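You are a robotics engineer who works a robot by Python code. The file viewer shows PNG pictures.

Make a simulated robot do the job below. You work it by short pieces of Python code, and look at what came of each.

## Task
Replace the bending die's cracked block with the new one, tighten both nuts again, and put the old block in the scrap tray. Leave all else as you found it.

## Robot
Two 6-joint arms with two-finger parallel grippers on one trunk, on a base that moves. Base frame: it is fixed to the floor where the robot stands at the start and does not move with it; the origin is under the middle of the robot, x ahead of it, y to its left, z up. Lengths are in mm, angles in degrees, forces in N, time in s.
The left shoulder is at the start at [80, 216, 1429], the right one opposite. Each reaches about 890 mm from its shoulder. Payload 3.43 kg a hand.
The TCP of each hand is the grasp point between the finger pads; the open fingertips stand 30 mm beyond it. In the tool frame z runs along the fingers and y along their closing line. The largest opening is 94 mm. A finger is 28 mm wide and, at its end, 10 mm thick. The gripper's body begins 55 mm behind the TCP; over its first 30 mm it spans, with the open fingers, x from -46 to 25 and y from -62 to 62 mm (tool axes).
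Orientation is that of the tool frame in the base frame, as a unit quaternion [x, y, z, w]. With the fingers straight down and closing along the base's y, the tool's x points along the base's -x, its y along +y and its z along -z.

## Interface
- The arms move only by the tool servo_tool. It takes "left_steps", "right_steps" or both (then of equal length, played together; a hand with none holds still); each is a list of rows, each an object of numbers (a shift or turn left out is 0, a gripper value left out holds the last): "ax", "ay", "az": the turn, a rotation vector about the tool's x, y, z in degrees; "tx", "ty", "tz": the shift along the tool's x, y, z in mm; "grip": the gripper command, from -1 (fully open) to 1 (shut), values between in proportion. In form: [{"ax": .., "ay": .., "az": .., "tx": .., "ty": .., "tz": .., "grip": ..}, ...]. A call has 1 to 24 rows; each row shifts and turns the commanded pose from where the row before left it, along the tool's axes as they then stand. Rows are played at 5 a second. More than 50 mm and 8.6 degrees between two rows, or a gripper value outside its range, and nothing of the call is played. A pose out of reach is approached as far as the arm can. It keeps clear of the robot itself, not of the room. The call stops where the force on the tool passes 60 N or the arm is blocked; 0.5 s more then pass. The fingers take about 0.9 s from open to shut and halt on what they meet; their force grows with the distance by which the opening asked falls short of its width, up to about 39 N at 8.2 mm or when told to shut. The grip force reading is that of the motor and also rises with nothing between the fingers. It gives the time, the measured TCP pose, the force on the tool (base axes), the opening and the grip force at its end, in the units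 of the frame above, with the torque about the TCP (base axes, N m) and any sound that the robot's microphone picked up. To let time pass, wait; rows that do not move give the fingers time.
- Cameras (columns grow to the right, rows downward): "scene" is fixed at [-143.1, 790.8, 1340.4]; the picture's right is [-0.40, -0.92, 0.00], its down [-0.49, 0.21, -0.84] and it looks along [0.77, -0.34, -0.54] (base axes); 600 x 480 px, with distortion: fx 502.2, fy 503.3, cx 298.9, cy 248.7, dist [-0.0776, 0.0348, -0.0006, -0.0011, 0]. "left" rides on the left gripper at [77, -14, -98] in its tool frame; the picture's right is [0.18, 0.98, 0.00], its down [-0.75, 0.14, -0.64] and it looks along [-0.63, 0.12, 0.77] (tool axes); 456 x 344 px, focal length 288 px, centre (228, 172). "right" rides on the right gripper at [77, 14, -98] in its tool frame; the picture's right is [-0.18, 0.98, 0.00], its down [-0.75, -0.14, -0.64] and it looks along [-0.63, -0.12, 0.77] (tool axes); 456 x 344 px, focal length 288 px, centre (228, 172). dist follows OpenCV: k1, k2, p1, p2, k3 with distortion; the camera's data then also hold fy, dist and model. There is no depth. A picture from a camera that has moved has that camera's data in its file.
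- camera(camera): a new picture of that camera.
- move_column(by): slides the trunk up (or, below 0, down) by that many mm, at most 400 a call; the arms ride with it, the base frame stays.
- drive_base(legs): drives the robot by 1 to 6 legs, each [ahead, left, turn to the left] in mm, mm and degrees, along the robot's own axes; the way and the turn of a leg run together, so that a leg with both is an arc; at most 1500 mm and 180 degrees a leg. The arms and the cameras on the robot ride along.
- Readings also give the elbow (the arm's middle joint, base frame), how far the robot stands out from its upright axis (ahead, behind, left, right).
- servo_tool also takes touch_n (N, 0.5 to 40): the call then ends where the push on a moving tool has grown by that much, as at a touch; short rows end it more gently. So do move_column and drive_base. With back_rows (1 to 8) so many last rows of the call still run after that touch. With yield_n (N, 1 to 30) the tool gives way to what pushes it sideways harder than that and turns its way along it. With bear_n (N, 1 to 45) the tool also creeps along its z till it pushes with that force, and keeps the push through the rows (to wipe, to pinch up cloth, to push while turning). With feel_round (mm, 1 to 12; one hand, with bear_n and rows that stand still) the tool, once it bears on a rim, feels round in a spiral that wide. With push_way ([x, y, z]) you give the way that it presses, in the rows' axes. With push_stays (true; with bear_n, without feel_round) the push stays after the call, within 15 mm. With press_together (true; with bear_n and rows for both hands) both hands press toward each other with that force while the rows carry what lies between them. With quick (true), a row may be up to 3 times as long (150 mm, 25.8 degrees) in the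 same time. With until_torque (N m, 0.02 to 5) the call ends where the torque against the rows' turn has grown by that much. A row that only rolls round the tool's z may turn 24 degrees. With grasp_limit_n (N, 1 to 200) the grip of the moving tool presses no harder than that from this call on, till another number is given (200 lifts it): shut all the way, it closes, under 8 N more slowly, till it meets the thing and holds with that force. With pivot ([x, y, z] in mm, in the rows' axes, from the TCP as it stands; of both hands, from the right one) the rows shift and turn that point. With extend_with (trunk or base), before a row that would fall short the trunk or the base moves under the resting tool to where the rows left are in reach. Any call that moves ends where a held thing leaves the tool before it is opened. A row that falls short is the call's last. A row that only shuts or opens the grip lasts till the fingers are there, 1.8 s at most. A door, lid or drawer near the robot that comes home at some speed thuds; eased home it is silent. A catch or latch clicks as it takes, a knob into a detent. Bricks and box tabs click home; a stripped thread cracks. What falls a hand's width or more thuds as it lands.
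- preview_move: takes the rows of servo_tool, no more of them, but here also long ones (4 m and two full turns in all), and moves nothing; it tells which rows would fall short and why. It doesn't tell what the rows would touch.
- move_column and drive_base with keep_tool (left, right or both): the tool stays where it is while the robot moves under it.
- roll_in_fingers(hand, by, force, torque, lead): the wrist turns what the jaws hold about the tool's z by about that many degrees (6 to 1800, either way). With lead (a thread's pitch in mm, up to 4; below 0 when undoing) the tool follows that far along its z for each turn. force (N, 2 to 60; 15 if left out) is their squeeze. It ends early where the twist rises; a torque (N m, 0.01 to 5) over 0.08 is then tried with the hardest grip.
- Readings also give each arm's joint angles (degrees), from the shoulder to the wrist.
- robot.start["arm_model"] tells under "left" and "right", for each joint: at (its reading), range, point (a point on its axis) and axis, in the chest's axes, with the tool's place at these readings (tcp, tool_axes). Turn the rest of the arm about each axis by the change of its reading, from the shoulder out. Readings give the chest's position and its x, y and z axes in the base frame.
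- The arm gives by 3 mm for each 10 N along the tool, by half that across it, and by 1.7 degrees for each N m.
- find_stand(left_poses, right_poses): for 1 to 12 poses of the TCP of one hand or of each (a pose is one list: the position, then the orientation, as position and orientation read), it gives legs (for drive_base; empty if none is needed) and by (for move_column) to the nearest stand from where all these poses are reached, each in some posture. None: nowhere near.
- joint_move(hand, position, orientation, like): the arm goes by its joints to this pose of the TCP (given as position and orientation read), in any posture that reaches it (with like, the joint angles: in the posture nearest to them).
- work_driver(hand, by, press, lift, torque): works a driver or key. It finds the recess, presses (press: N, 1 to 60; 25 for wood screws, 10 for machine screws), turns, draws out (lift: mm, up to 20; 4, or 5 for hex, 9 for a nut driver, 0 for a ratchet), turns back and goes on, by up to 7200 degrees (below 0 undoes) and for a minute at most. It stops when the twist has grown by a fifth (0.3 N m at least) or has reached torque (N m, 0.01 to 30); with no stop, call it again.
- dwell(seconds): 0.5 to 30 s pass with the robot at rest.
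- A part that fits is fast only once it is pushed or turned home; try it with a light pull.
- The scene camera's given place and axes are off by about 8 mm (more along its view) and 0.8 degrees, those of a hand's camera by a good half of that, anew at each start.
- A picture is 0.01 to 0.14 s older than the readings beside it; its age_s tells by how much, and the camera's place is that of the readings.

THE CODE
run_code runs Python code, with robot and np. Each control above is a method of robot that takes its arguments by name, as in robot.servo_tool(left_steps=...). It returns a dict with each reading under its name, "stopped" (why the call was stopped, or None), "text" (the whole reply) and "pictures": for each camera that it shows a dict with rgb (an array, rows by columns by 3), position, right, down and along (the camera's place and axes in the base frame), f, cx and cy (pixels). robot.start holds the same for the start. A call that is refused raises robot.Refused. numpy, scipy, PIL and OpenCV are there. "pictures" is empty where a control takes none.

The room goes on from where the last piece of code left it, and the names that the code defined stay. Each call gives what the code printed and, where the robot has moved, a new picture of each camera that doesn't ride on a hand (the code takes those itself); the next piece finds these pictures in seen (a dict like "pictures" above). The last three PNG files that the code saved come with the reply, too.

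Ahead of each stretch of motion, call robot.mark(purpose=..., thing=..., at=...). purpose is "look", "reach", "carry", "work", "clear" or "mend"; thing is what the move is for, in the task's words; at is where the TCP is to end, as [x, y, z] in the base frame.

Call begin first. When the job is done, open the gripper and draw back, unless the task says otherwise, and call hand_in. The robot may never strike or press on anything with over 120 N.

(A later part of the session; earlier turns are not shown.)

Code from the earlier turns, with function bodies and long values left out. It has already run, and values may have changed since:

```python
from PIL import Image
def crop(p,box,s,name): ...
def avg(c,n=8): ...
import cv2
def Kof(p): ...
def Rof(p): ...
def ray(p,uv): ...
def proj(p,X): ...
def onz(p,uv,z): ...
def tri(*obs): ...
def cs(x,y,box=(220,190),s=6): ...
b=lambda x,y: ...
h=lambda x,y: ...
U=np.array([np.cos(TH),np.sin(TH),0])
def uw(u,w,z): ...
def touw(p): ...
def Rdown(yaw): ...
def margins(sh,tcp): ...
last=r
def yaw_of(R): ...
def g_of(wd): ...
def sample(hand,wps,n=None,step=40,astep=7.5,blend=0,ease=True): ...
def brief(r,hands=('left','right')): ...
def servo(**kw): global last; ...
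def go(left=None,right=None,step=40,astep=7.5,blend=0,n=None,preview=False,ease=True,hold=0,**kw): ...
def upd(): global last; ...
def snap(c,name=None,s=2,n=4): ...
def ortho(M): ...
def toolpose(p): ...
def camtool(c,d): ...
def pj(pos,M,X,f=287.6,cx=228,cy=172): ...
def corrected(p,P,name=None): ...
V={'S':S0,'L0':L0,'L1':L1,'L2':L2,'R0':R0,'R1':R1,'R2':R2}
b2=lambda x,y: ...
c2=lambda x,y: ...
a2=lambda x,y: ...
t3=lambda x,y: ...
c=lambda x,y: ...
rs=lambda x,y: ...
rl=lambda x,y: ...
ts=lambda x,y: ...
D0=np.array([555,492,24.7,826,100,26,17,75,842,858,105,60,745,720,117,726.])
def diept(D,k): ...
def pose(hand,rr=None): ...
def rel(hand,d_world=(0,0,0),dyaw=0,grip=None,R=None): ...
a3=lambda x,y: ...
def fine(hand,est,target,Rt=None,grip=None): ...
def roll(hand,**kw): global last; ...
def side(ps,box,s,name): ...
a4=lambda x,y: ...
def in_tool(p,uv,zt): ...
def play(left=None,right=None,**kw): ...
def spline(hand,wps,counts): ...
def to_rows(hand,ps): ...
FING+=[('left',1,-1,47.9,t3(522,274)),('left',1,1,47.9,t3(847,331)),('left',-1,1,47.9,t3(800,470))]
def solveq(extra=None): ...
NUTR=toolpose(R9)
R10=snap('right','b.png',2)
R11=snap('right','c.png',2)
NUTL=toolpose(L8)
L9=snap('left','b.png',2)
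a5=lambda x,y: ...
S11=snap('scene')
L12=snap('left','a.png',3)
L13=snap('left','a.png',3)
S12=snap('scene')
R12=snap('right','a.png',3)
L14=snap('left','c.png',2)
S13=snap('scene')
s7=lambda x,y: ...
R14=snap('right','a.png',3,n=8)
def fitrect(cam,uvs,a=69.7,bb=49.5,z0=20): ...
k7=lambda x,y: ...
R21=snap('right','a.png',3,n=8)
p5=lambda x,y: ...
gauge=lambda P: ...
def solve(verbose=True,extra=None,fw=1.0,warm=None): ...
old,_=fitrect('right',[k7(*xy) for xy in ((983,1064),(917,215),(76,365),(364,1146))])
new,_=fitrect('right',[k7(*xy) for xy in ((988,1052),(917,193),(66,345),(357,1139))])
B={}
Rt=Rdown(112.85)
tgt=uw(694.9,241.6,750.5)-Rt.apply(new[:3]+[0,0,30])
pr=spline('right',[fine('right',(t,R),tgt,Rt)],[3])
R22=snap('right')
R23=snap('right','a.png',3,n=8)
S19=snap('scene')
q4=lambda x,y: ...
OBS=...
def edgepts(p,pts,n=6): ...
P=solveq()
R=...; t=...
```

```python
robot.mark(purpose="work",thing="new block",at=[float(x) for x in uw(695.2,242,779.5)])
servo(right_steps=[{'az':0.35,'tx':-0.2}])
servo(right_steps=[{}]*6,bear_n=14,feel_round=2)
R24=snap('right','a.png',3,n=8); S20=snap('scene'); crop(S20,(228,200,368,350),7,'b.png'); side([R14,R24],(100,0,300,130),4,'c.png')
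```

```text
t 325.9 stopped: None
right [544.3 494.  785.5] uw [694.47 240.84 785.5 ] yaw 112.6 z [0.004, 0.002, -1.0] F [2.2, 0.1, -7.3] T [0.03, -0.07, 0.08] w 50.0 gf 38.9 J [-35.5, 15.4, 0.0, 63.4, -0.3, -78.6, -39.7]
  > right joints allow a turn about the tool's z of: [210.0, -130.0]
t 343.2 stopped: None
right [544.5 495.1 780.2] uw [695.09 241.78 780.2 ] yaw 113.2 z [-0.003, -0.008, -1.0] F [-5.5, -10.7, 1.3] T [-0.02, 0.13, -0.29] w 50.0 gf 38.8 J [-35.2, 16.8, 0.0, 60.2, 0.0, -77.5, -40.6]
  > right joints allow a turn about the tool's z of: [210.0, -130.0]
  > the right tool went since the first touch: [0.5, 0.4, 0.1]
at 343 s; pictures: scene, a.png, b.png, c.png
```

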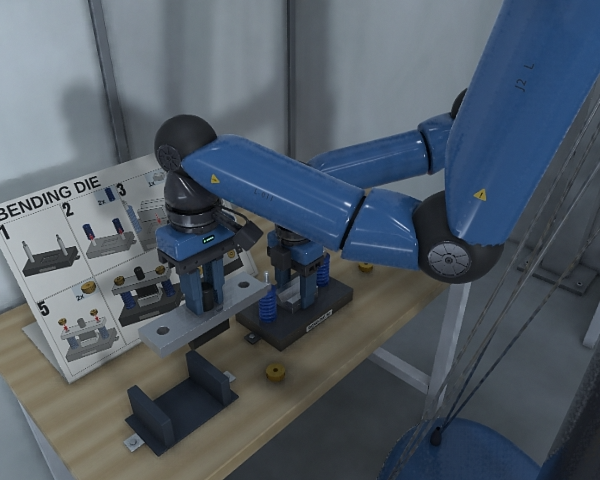

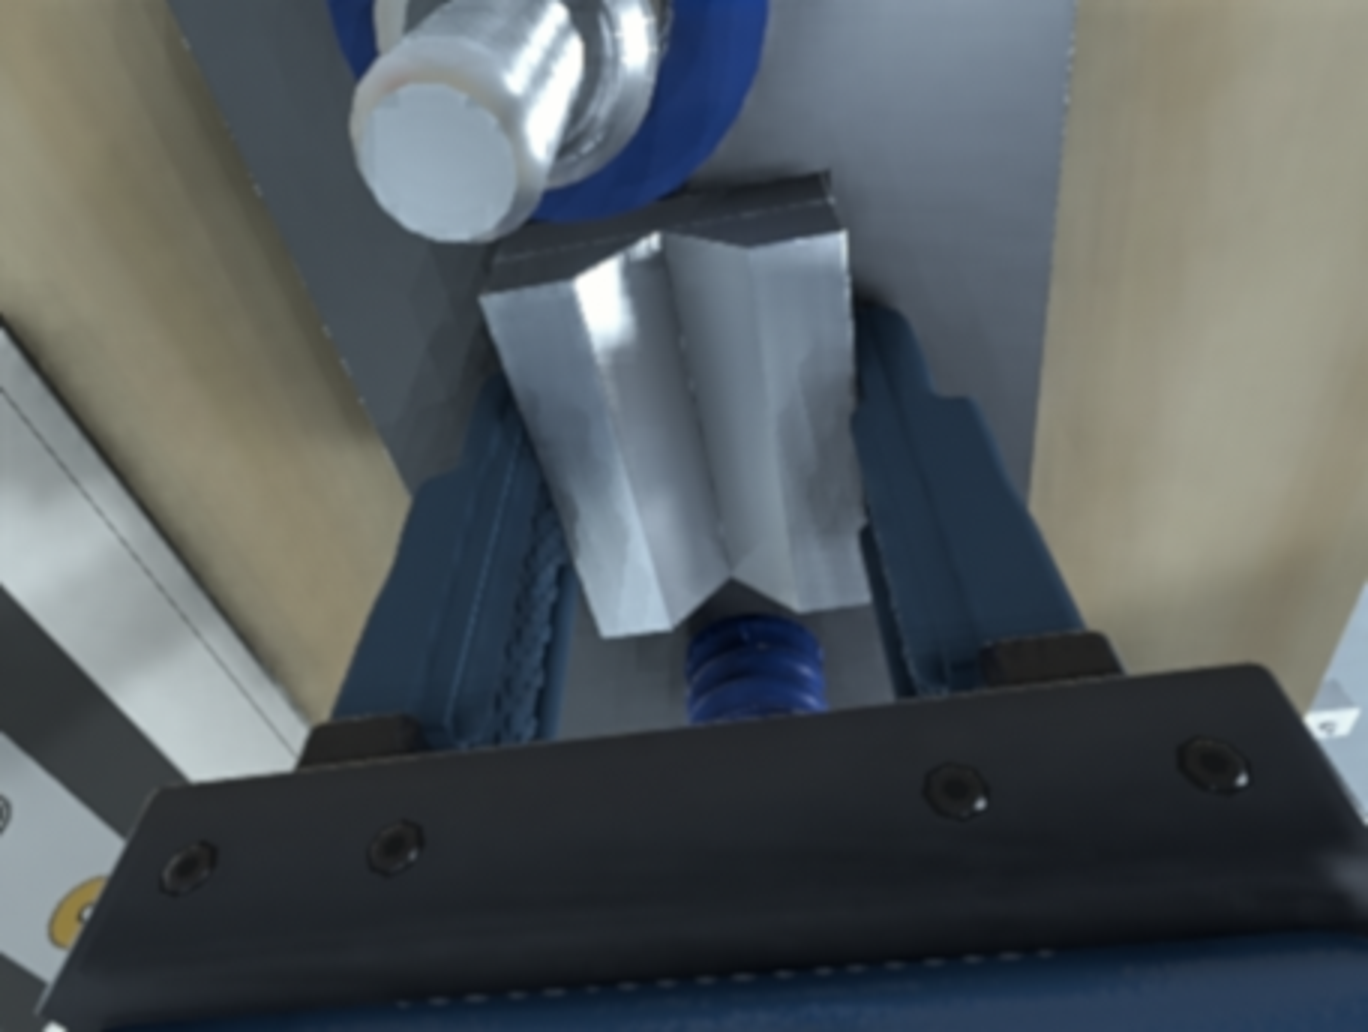

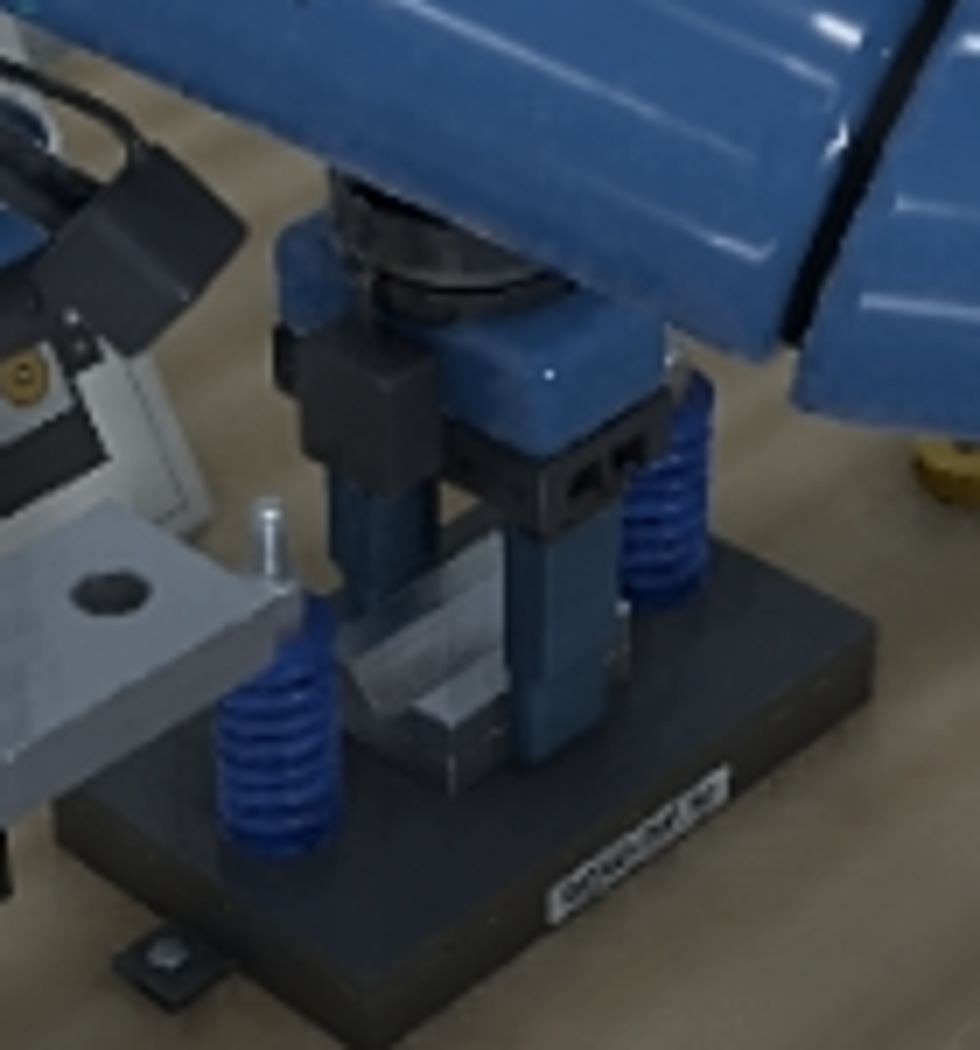

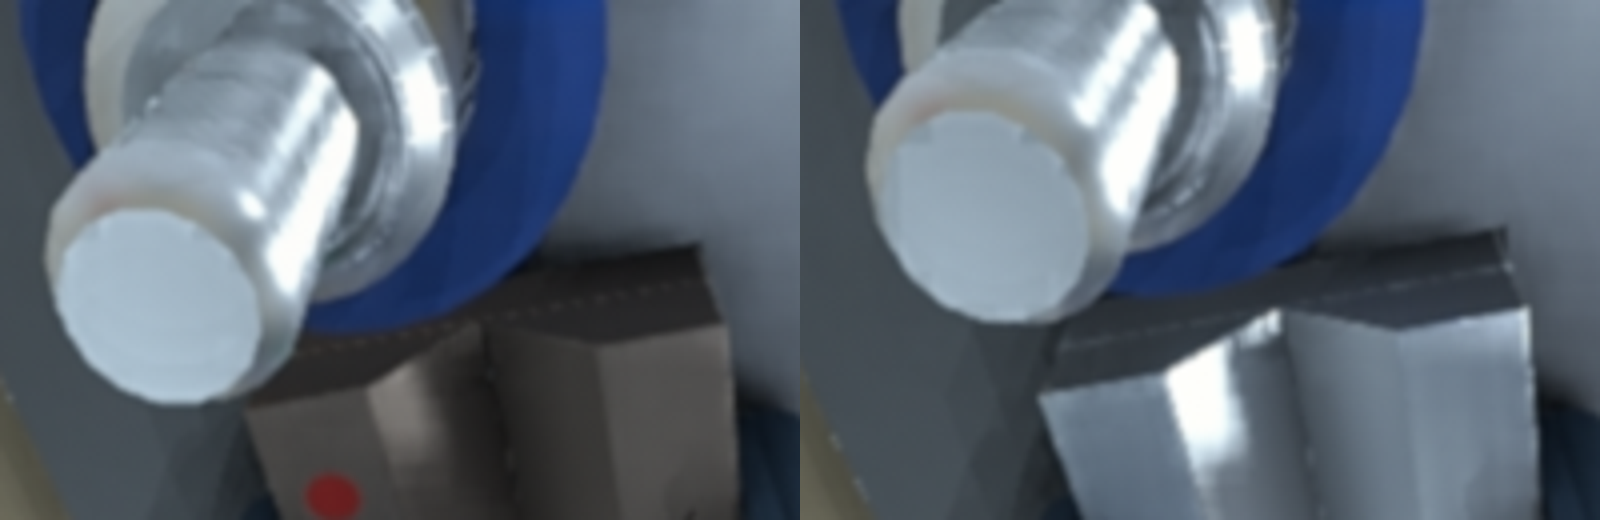

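```python
robot.mark(purpose="clear",thing="new block",at=[float(x) for x in uw(695,241,886)])
servo(right_steps=[{'grip':g_of(66)}])
R25=snap('right')
p,R=pose('right')
pr=spline('right',[(uw(695,240,886),Rdown(113.1))],[5])
play(right=pr)
R26=snap('right','a.png',3,n=8); S21=snap('scene',n=8); side([S13,S21],(268,268,328,320),12,'b.png'); side([R12,R26],(175,0,285,130),6,'c.png')
```

```text
t 345.0 stopped: None
right [544.9 494.6 782. ] uw [695.26 241.16 782.  ] yaw 113.3 z [-0.003, -0.008, -1.0] F [-0.4, -0.3, 0.5] T [0.01, 0.0, -0.02] w 66.1 gf 0.0 J [-35.2, 16.5, 0.0, 60.9, 0.1, -77.9, -40.6]
  > right joints allow a turn about the tool's z of: [210.0, -130.0]
t 346.5 stopped: None
right [549.8 499.9 882.4] uw [701.85 244.11 882.4 ] yaw 112.6 z [0.002, 0.003, -1.0] F [0.2, -0.3, 0.7] T [0.0, -0.01, 0.0] w 66.1 gf 0.1 J [-34.9, 13.8, 0.0, 83.4, 0.0, -96.9, -40.3]
  > right joints allow a turn about the tool's z of: [210.0, -130.0]
at 346 s; pictures: scene, a.png, b.png, c.png
```

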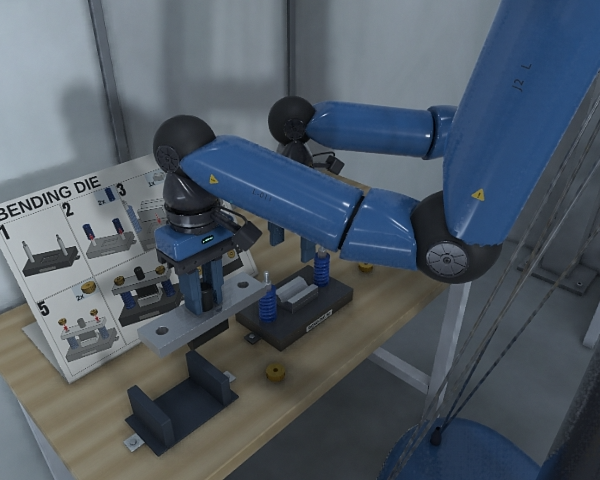

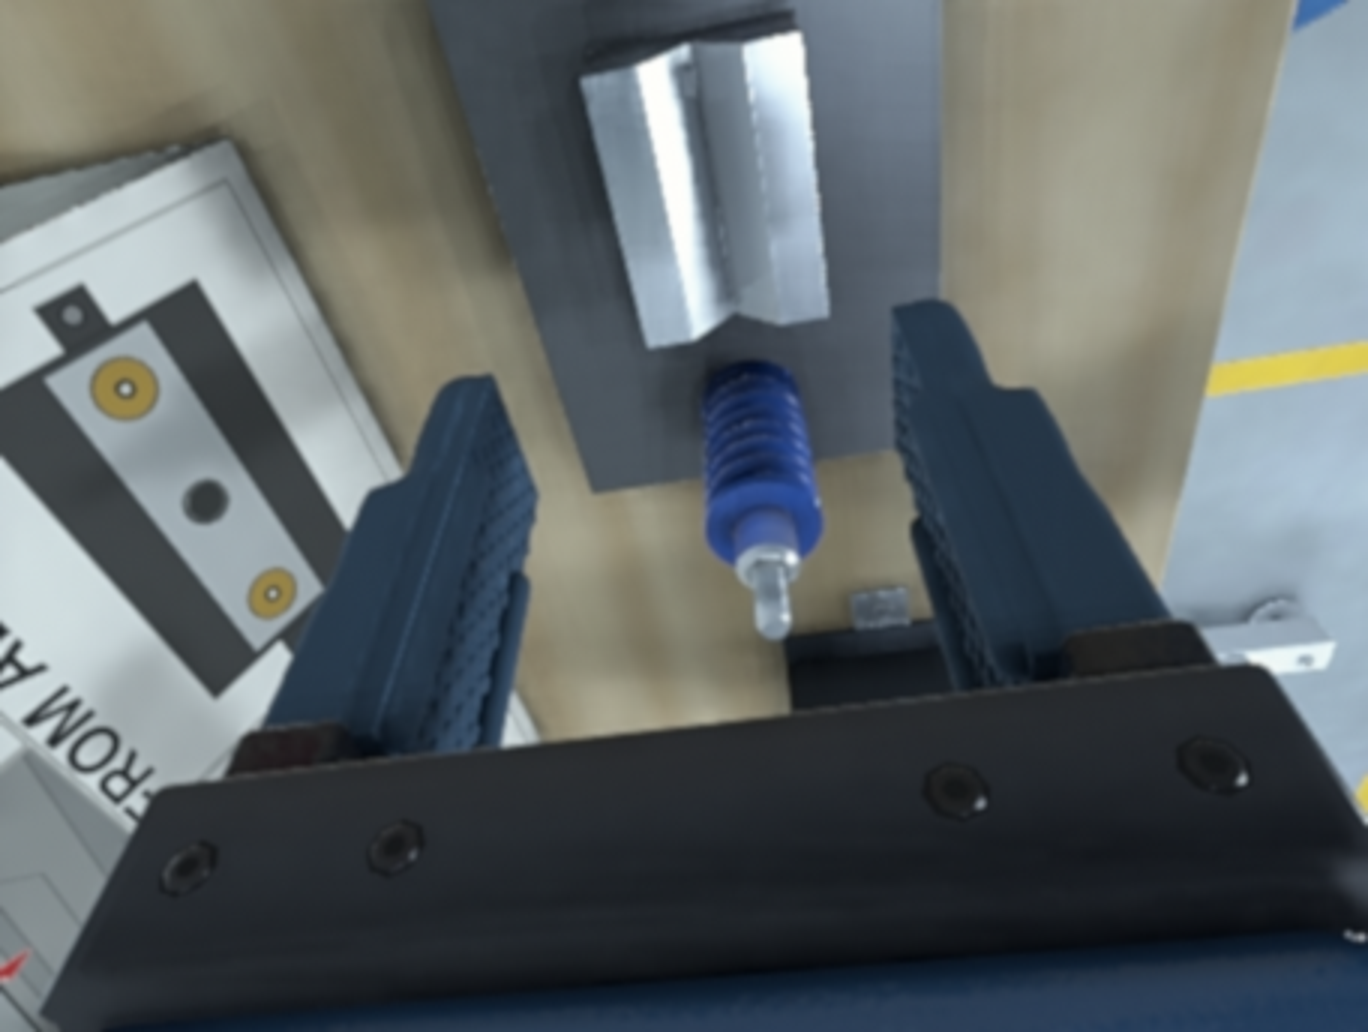

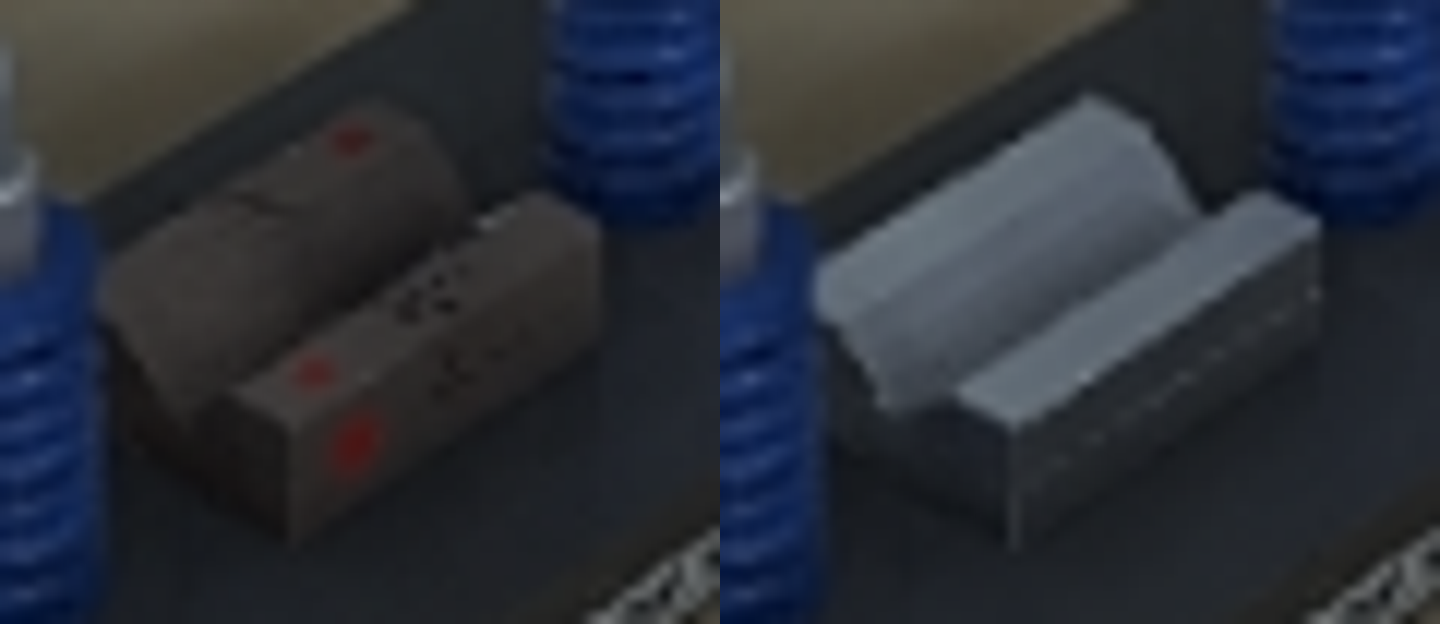

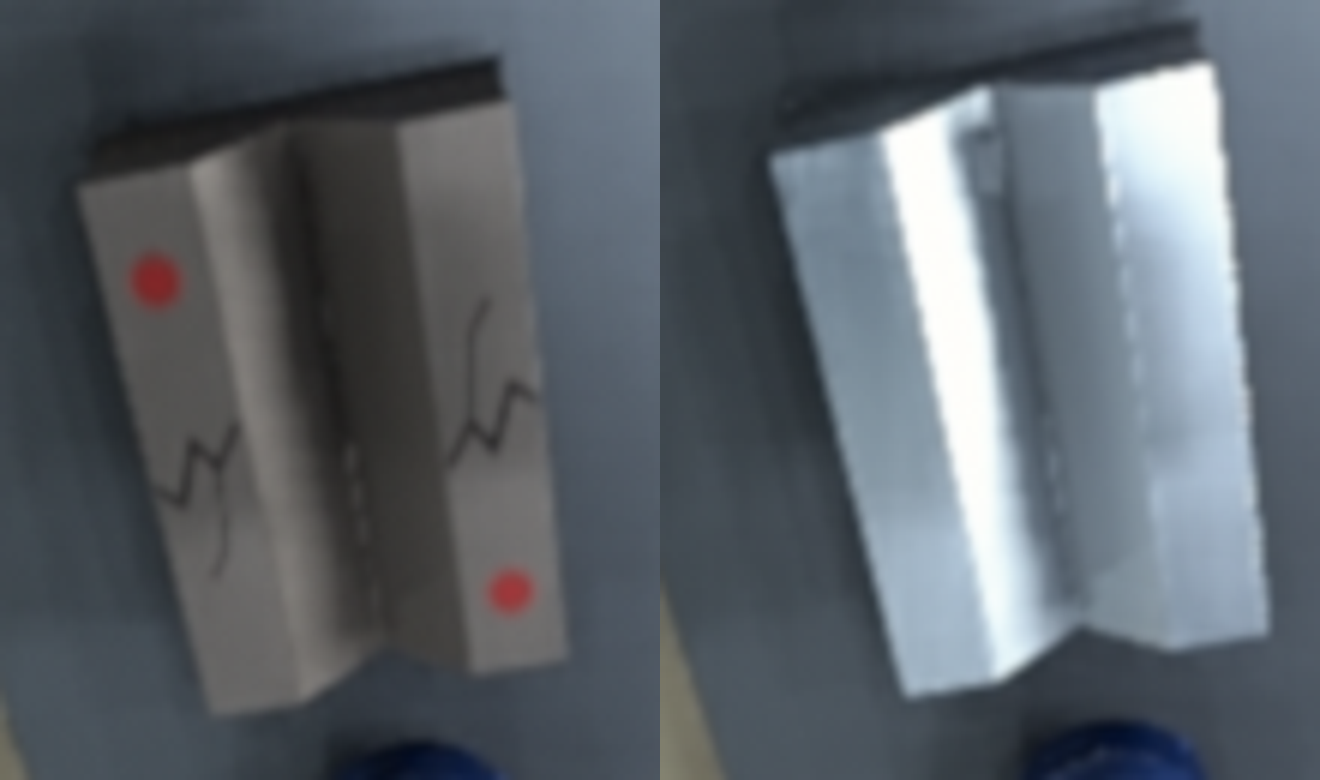

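```python
# fresh reading of the left hand (the trunk may have shifted)
print(pose('left')[0],touw(pose('left')[0]),last['chest position'])
L15=snap('left'); eL=toolpose(L15); eR=toolpose(R26); print(touw(eL[0]),touw(eR[0]))
pL=corrected(L13,P,'L13')['tool']; pL0=corrected(L12,P,'L12')['tool']; print(touw(pL[0]),yaw_of(pL[1]),pL[1].as_matrix()[:,2].round(4).tolist(),touw(pL0[0]),yaw_of(pL0[1]),pL0[1].as_matrix()[:,2].round(4).tolist())
print('plate slip',np.abs(L15['rgb'][20:160,40:120].astype(float)-L14['rgb'][20:160,40:120]).mean())
wl=fine('left',eL,np.r_[pL0[0][:2],905.],pL0[1]); u,w,z=touw(wl[0])
pl=spline('left',[(pose('left')[0],None),(uw(u-47,w+85,918),None),(uw(u-38,w+10,914),None),wl],[2,6,4,4])
nr=(NUTR[0]+toolpose(R10)[0])/2
wr=fine('right',eR,np.r_[nr[:2],795.],Rdown(113.1),g_of(46)); u,w,z=touw(wr[0])
pr=spline('right',[(uw(695,170,890),None),(uw(u+4,w+35,875),None,g_of(46)),wr],[3,4,5])
for a,bb in zip(pl,pr+[pr[-1]]*9): print(touw(a[0]).round(0),touw(bb[0]).round(0))
robot.mark(purpose="carry",thing="die's top plate",at=[float(x) for x in pL0[0]])
play(left=pl,right=pr)
L16=snap('left','a.png',3,n=8); R27=snap('right','c.png',2); S22=snap('scene',n=8); side([S12,S22],(236,212,356,330),6,'b.png')
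```

```text
[423.7 688.2 914.1] [659.73 466.79 914.1 ] [219.3, 200.8, 1428.3]
[660.4  466.54 913.99] [701.15 244.52 883.12]
[697.04 240.37 907.54] 22.825765962616735 [-0.0008, 0.0035, -1.0] [695.91 240.99 860.3 ] 22.926658256375685 [0.001, 0.0032, -1.0]
plate slip 0.965
[660. 467. 914.] [700. 225. 885.]
[660. 467. 914.] [698. 197. 888.]
[659. 459. 914.] [695. 170. 890.]
[657. 440. 915.] [692. 144. 889.]
[654. 412. 916.] [690. 117. 885.]
[651. 381. 917.] [687.  93. 881.]
[649. 351. 918.] [686.  77. 875.]
[648. 326. 918.] [684.  67. 864.]
[649. 304. 918.] [683.  58. 845.]
[651. 281. 917.] [683.  51. 825.]
[654. 262. 915.] [682.  46. 806.]
[657. 251. 914.] [682.  42. 794.]
[665. 247. 912.] [682.  42. 794.]
[676. 245. 909.] [682.  42. 794.]
[688. 243. 907.] [682.  42. 794.]
[695. 241. 905.] [682.  42. 794.]
t 350.2 stopped: None
left [546.5 494.5 905.9] uw [696.69 240.44 905.9 ] yaw 22.8 z [-0.002, 0.002, -1.0] F [-0.8, -0.8, -8.2] T [-0.02, -0.02, 0.02] w 25.1 gf 38.4 J [-26.8, 7.4, 0.0, 95.9, -0.3, -103.2, 12.2]
right [609.6 303.7 798. ] uw [679.88  40.18 798.  ] yaw 113.2 z [0.002, 0.003, -1.0] F [-0.2, 1.1, -0.8] T [-0.01, 0.02, 0.01] w 45.8 gf 0.1 J [-11.9, -8.3, 0.0, 93.7, 0.0, -85.0, -64.0]
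  > left joints allow a turn about the tool's z of: [180.0, -160.0]
  > right joints allow a turn about the tool's z of: [230.0, -100.0]
at 350 s; pictures: scene, a.png, c.png, b.png
```

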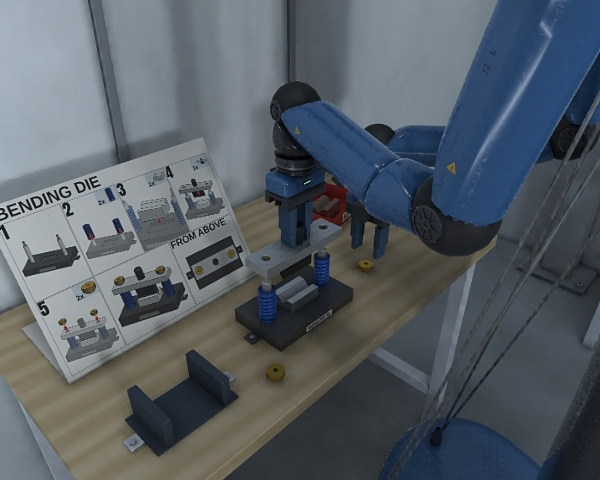

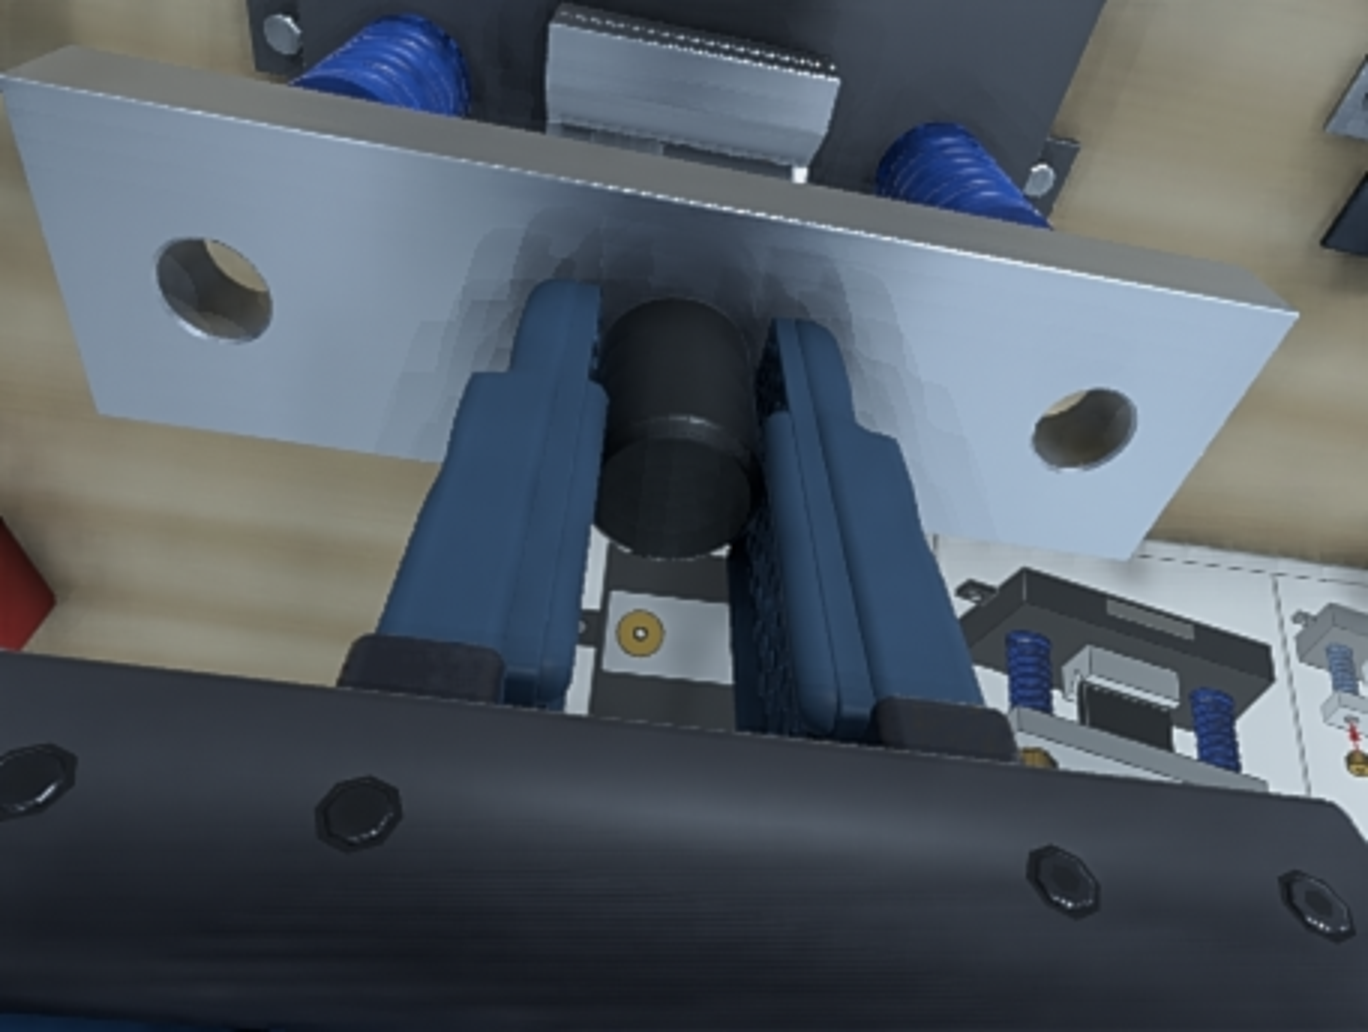

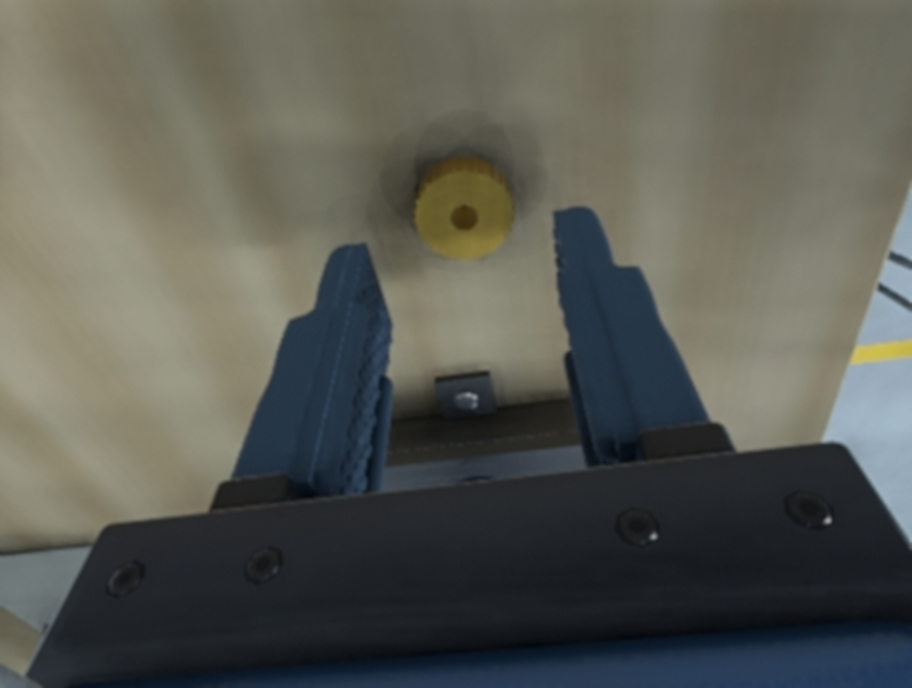

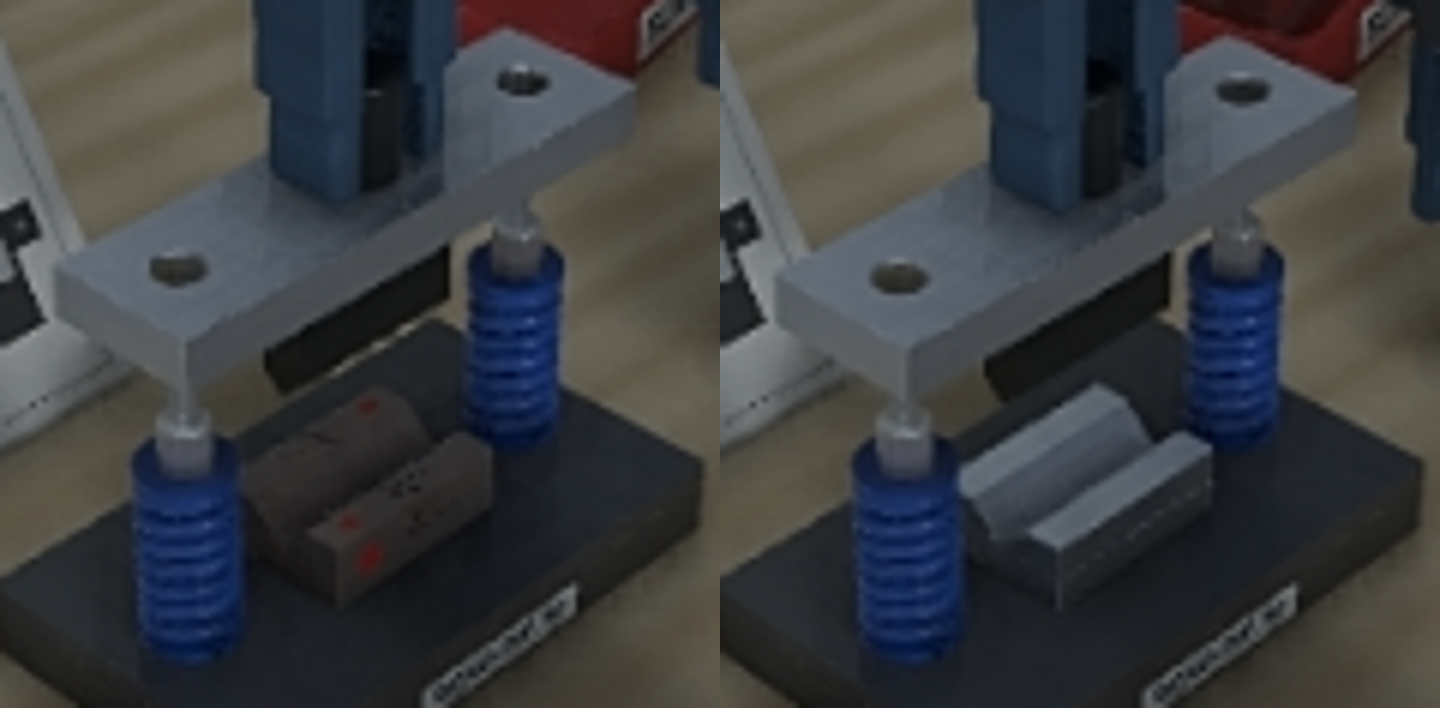

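```python
V['L16']=L16
OBS+=[('L16','tabR',t3(282,35)),('L16','tabL',t3(1041,180)),('L16','cardNutR',t3(640,633))]
P=solveq()
E={n:corrected(V[n],P,n)['tool'] for n in ('L12','L13','L16')}
for n,(t,R) in E.items(): print(n,touw(t),round(yaw_of(R),2),R.as_matrix()[:,2].round(4).tolist(),'plate bottom',touw(t+R.apply([0,0,50])))
```

```text
('L0', 'pFL') [-1.24  0.41]
('R12', 'studL') [0.18 1.62]
iters 3 cost 92.43117888350065 593 262
scene [ 6.1  -4.1  -2.7   0.43 -0.08  0.36]
left [-6.16  3.6   7.13 -0.12  0.07 -0.07]
right [ 5.02 -2.67 -1.18 -0.06 -0.14  0.02]
fing [13.28 29.93  0.83]
{'x': 544.8, 'y': 494.7, 'yaw': 23.0, 'zt': 827.5, 'pl': 94.4, 'pw': 26.5, 'pt': 17.3, 's': 71.7, 'zs': 845.2, 'zk': 861.5, 'bl': 99.1, 'bw': 59.2, 'zb': 746.6, 'z0': 721.5, 'tab': 111.7, 'ztab': 726.9}
L12 [695.9  240.97 860.33] 22.93 [0.001, 0.0032, -1.0] plate bottom [696.01 241.1  810.33]
L13 [697.03 240.33 907.59] 22.83 [-0.0009, 0.0034, -1.0] plate bottom [697.05 240.51 857.59]
L16 [696.82 240.18 905.03] 22.81 [-0.0017, 0.0032, -1.0] plate bottom [696.81 240.36 855.03]
at 350 s; pictures: none, as the robot has not moved
```

```python
t,R=E['L16']
tg=E['L12'][0].copy(); tg[2]=884
pl=spline('left',[fine('left',(t,R),tg+0.2*U,E['L12'][1])],[3])
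play(left=pl)
L17=snap('left')
servo(left_steps=[{'tz':3.5}]*6+[{'tz':1.5}]*5,touch_n=12)
L18=snap('left','a.png',3,n=8); S23=snap('scene',n=8); side([S11,S23],(236,222,356,340),6,'b.png')
```

```text
t 351.1 stopped: None
left [546.6 495.  884.9] uw [696.98 240.86 884.9 ] yaw 22.8 z [-0.002, 0.002, -1.0] F [0.2, -0.1, -8.5] T [-0.01, 0.02, 0.0] w 25.1 gf 39.0 J [-26.7, 7.1, 0.0, 92.4, -0.3, -99.5, 12.1]
  > left joints allow a turn about the tool's z of: [180.0, -160.0]
t 353.5 stopped: None
left [545.8 494.2 860.5] uw [695.93 240.44 860.5 ] yaw 22.8 z [0.002, 0.0, -1.0] F [-2.0, -0.5, 3.1] T [-0.2, 0.02, 0.0] w 25.1 gf 38.5 J [-26.6, 7.1, 0.0, 88.0, -0.1, -95.0, 12.0]
  > left joints allow a turn about the tool's z of: [180.0, -160.0]
at 354 s; pictures: scene, a.png, b.png
```

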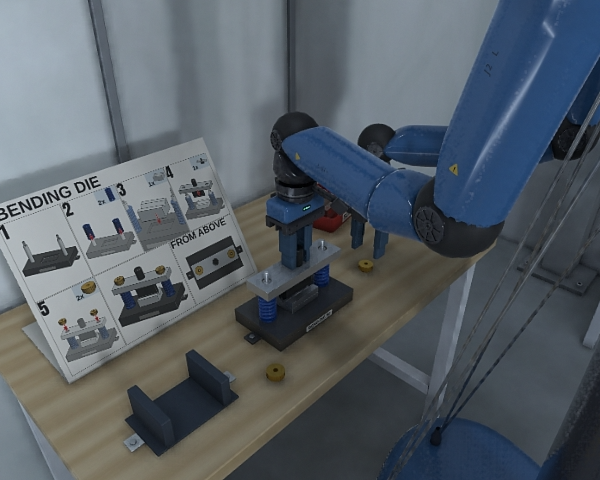

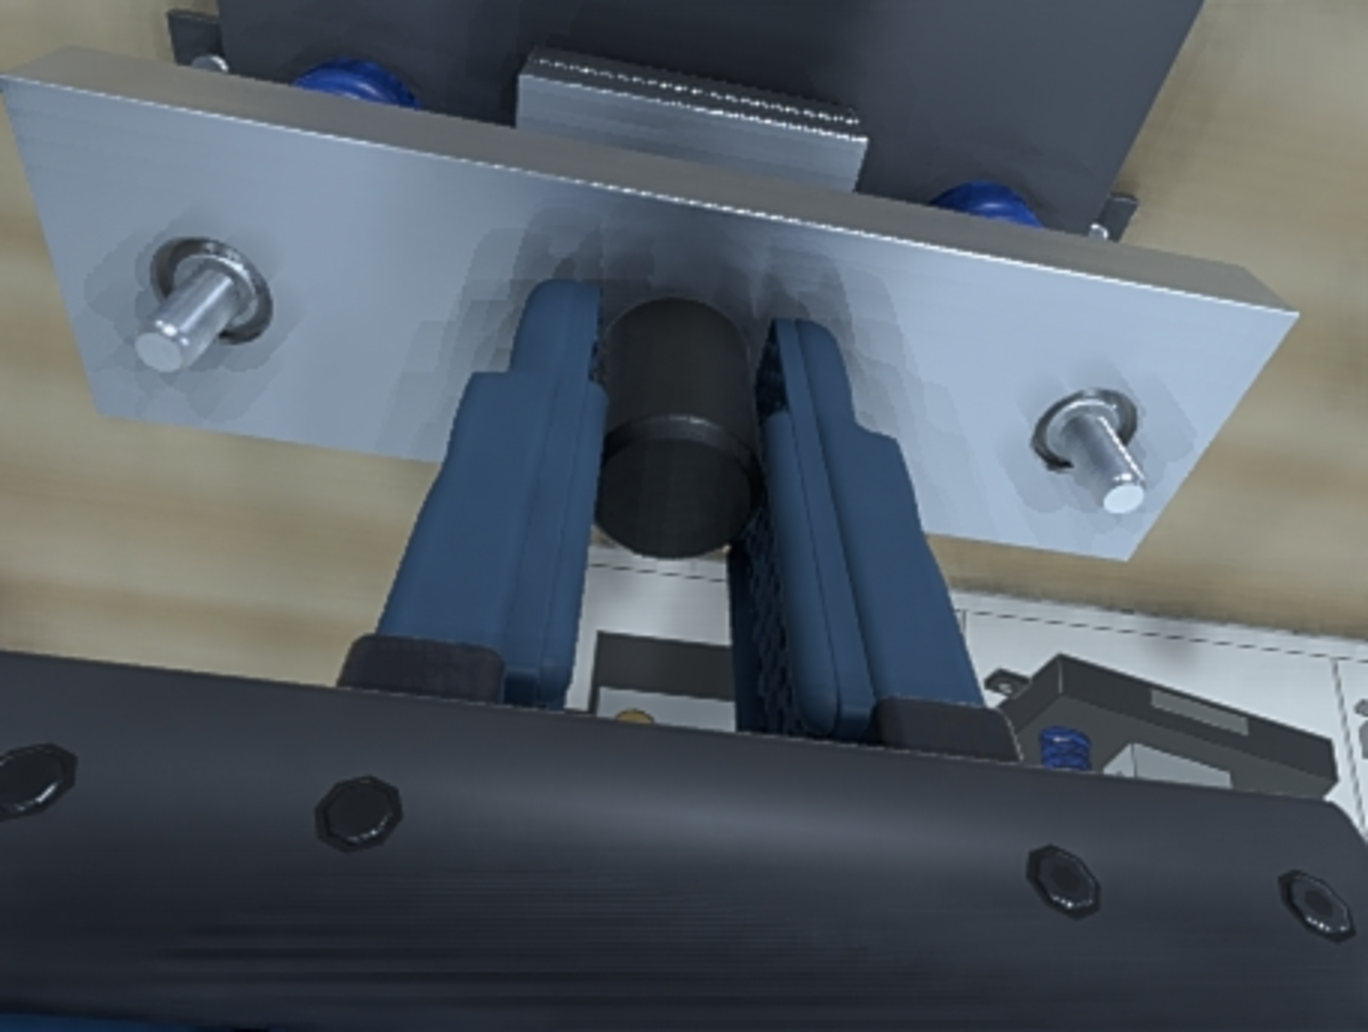

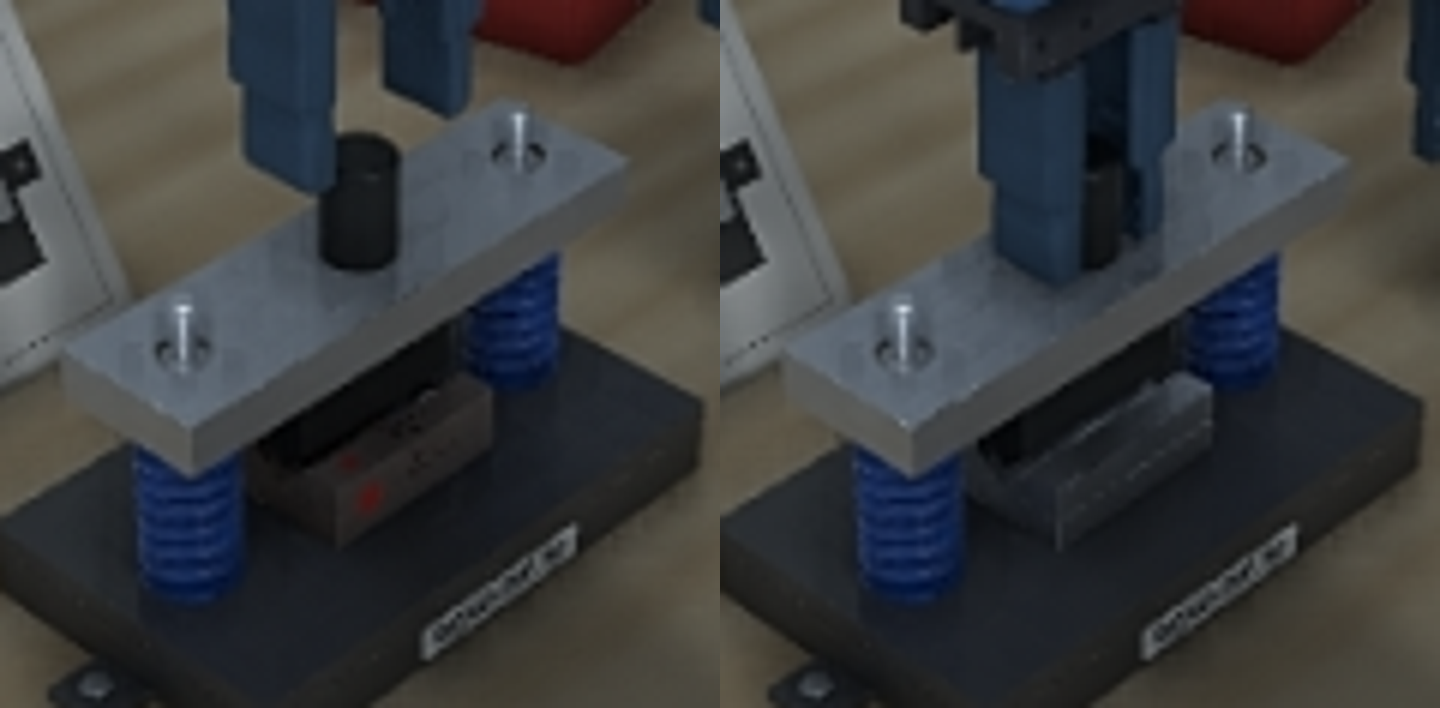

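```python
def blobcentre(p,uv,r=9,dark=True):
    "centre of the nut's hole: weighted centroid of the dark patch"
    g=p['rgb'].astype(float).sum(2); x0,y0=int(round(uv[0])),int(round(uv[1])); ys,xs=np.mgrid[y0-r-3:y0+r+4,x0-r-3:x0+r+4]
    sub=g[ys,xs]; rr=np.hypot(xs-uv[0],ys-uv[1]); bg=np.median(sub[(rr>r)&(rr<r+3)]); fg=np.median(sub[rr<r*0.45])
    w_=np.clip((bg-sub)/(bg-fg),0,1)*(rr<=r+1); w_=np.clip((w_-0.25)*2,0,1)
    return np.array([(xs*w_).sum(),(ys*w_).sum()])/w_.sum()
hR10=blobcentre(R10,h(468,301),11); hR11=blobcentre(R11,h(460,152),7); hR27=blobcentre(R27,h(464,217),9); print(hR10,hR11,hR27)
V['R10']=R10;V['R27']=R27
OBS+=[('R10','nutR',hR10),('R11','nutR',hR11),('R27','nutR',hR27),('R27','tabR',h(466,400)),('S','nutR',cs(1102,387,(228,215),8))]
P=solveq(); print(P['p_nutR'],touw(P['p_nutR']))
for n in ('R10','R27'):
    t,R=corrected(V[n],P,n)['tool']; print(n,touw(t),R.inv().apply(P['p_nutR']-t))
for n in ('R4','R5','R6','R7'):
    t,R=corrected(V[n],P,n)['tool']; print(n,t,R.inv().apply(diept(P['D'],'studR')-t))
```

```text
[233.74 150.17] [229.75  75.21] [231.71 108.5 ]
('L0', 'pFL') [-1.23  0.41]
('R12', 'studL') [0.18 1.62]
iters 3 cost 93.30412220234496 615 277
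scene [ 6.02 -4.05 -2.63  0.43 -0.08  0.36]
left [-6.15  3.6   7.12 -0.12  0.07 -0.07]
right [ 5.03 -2.66 -1.2  -0.06 -0.14  0.01]
fing [13.28 29.93  0.83]
{'x': 544.7, 'y': 494.7, 'yaw': 23.0, 'zt': 827.4, 'pl': 94.4, 'pw': 26.5, 'pt': 17.3, 's': 71.7, 'zs': 845.2, 'zk': 861.5, 'bl': 99.1, 'bw': 59.2, 'zb': 746.6, 'z0': 721.5, 'tab': 111.7, 'ztab': 726.9}
[609.99 305.17 736.07] [680.82  41.38 736.07]
R10 [681.01  42.65 751.43] [ 1.24  0.22 15.36]
R27 [680.    41.11 797.48] [-0.08 -0.6  61.41]
R4 [572.86 428.79 859.53] [-0.01 -0.02 14.31]
R5 [573.1  428.85 861.13] [-0.28 -0.09 15.9 ]
R6 [572.41 428.52 863.87] [ 0.28 -0.1  18.64]
R7 [572.65 428.85 870.28] [ 0.    0.09 25.05]
at 354 s; pictures: none, as the robot has not moved
```

```python
robot.mark(purpose="clear",thing="die's top plate",at=[float(x) for x in uw(695,241,900)])
servo(left_steps=[{'grip':g_of(46)}])
L19=snap('left'); eL=toolpose(L19)
p,R=pose('left')
nl=(NUTL[0]+toolpose(L9)[0])/2
wl=fine('left',eL,np.r_[nl[:2],795.],Rdown(23.2)); u,w,z=touw(wl[0]); u0,w0,z0=touw(p)
pl=spline('left',[(uw(u0,w0,898),None),(uw(640,325,893),None),(uw(u+3,w-6,840),None),wl],[3,4,4,3])
p,R=pose('right'); d=in_tool(R27,hR27,64.1)-in_tool(R10,hR10,17.8); print(d)
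eR=toolpose(R27); tg=eR[0]+eR[1].apply([d[0]-0.3,d[1],0])+eR[1].apply([0,0,45.0])
pr=spline('right',[(p,None),fine('right',eR,tg,Rdown(113.2),g_of(40))],[8,6])
for a,bb in zip(pl,pr): print(touw(a[0]).round(0),touw(bb[0]).round(0))
robot.mark(purpose="reach",thing="both nuts",at=[float(x) for x in tg])
play(left=pl,right=pr)
R28=snap('right','a.png',2,n=8); L20=snap('left','b.png',2,n=8)
hR28=blobcentre(R28,hR10,11); print(hR28,hR10)
```

```text
t 355.4 stopped: None
left [546.5 495.7 859.6] uw [697.16 241.54 859.6 ] yaw 22.8 z [0.002, 0.011, -1.0] F [-1.7, -0.7, 0.0] T [-0.01, -0.01, -0.04] w 45.5 gf 0.1 J [-26.8, 7.0, 0.0, 88.1, -0.4, -94.8, 12.1]
  > left joints allow a turn about the tool's z of: [180.0, -160.0]
[-1.18 -0.69 46.3 ]
[697. 242. 872.] [680.  40. 797.]
[697. 242. 889.] [680.  40. 797.]
[697. 242. 898.] [680.  40. 797.]
[690. 251. 898.] [680.  40. 797.]
[674. 275. 897.] [680.  40. 797.]
[655. 303. 895.] [680.  40. 797.]
[640. 325. 893.] [680.  40. 797.]
[629. 343. 886.] [680.  40. 797.]
[618. 360. 872.] [680.  40. 794.]
[610. 374. 856.] [680.  40. 787.]
[605. 381. 840.] [680.  40. 777.]
[604. 384. 824.] [680.  41. 766.]
[603. 386. 807.] [681.  41. 758.]
[602. 387. 796.] [681.  41. 752.]
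t 358.7 stopped: None
left [400.6 590.  791.1] uw [599.96 385.52 791.1 ] yaw 23.3 z [0.006, 0.001, -1.0] F [0.3, 0.6, 0.0] T [-0.03, -0.04, -0.02] w 45.5 gf 0.0 J [-2.6, -7.8, 0.0, 92.1, 0.1, -84.1, -11.4]
right [609.7 306.  749.2] uw [680.87  42.26 749.2 ] yaw 113.1 z [0.0, -0.0, -1.0] F [-0.5, -0.4, -0.1] T [0.03, 0.0, 0.0] w 39.8 gf 0.1 J [-12.1, -5.7, 0.0, 82.3, 0.0, -76.6, -63.8]
  > left joints allow a turn about the tool's z of: [160.0, -180.0]
  > right joints allow a turn about the tool's z of: [230.0, -100.0]
[234.09 150.5 ] [233.74 150.17]
at 359 s; pictures: scene, a.png, b.png
```

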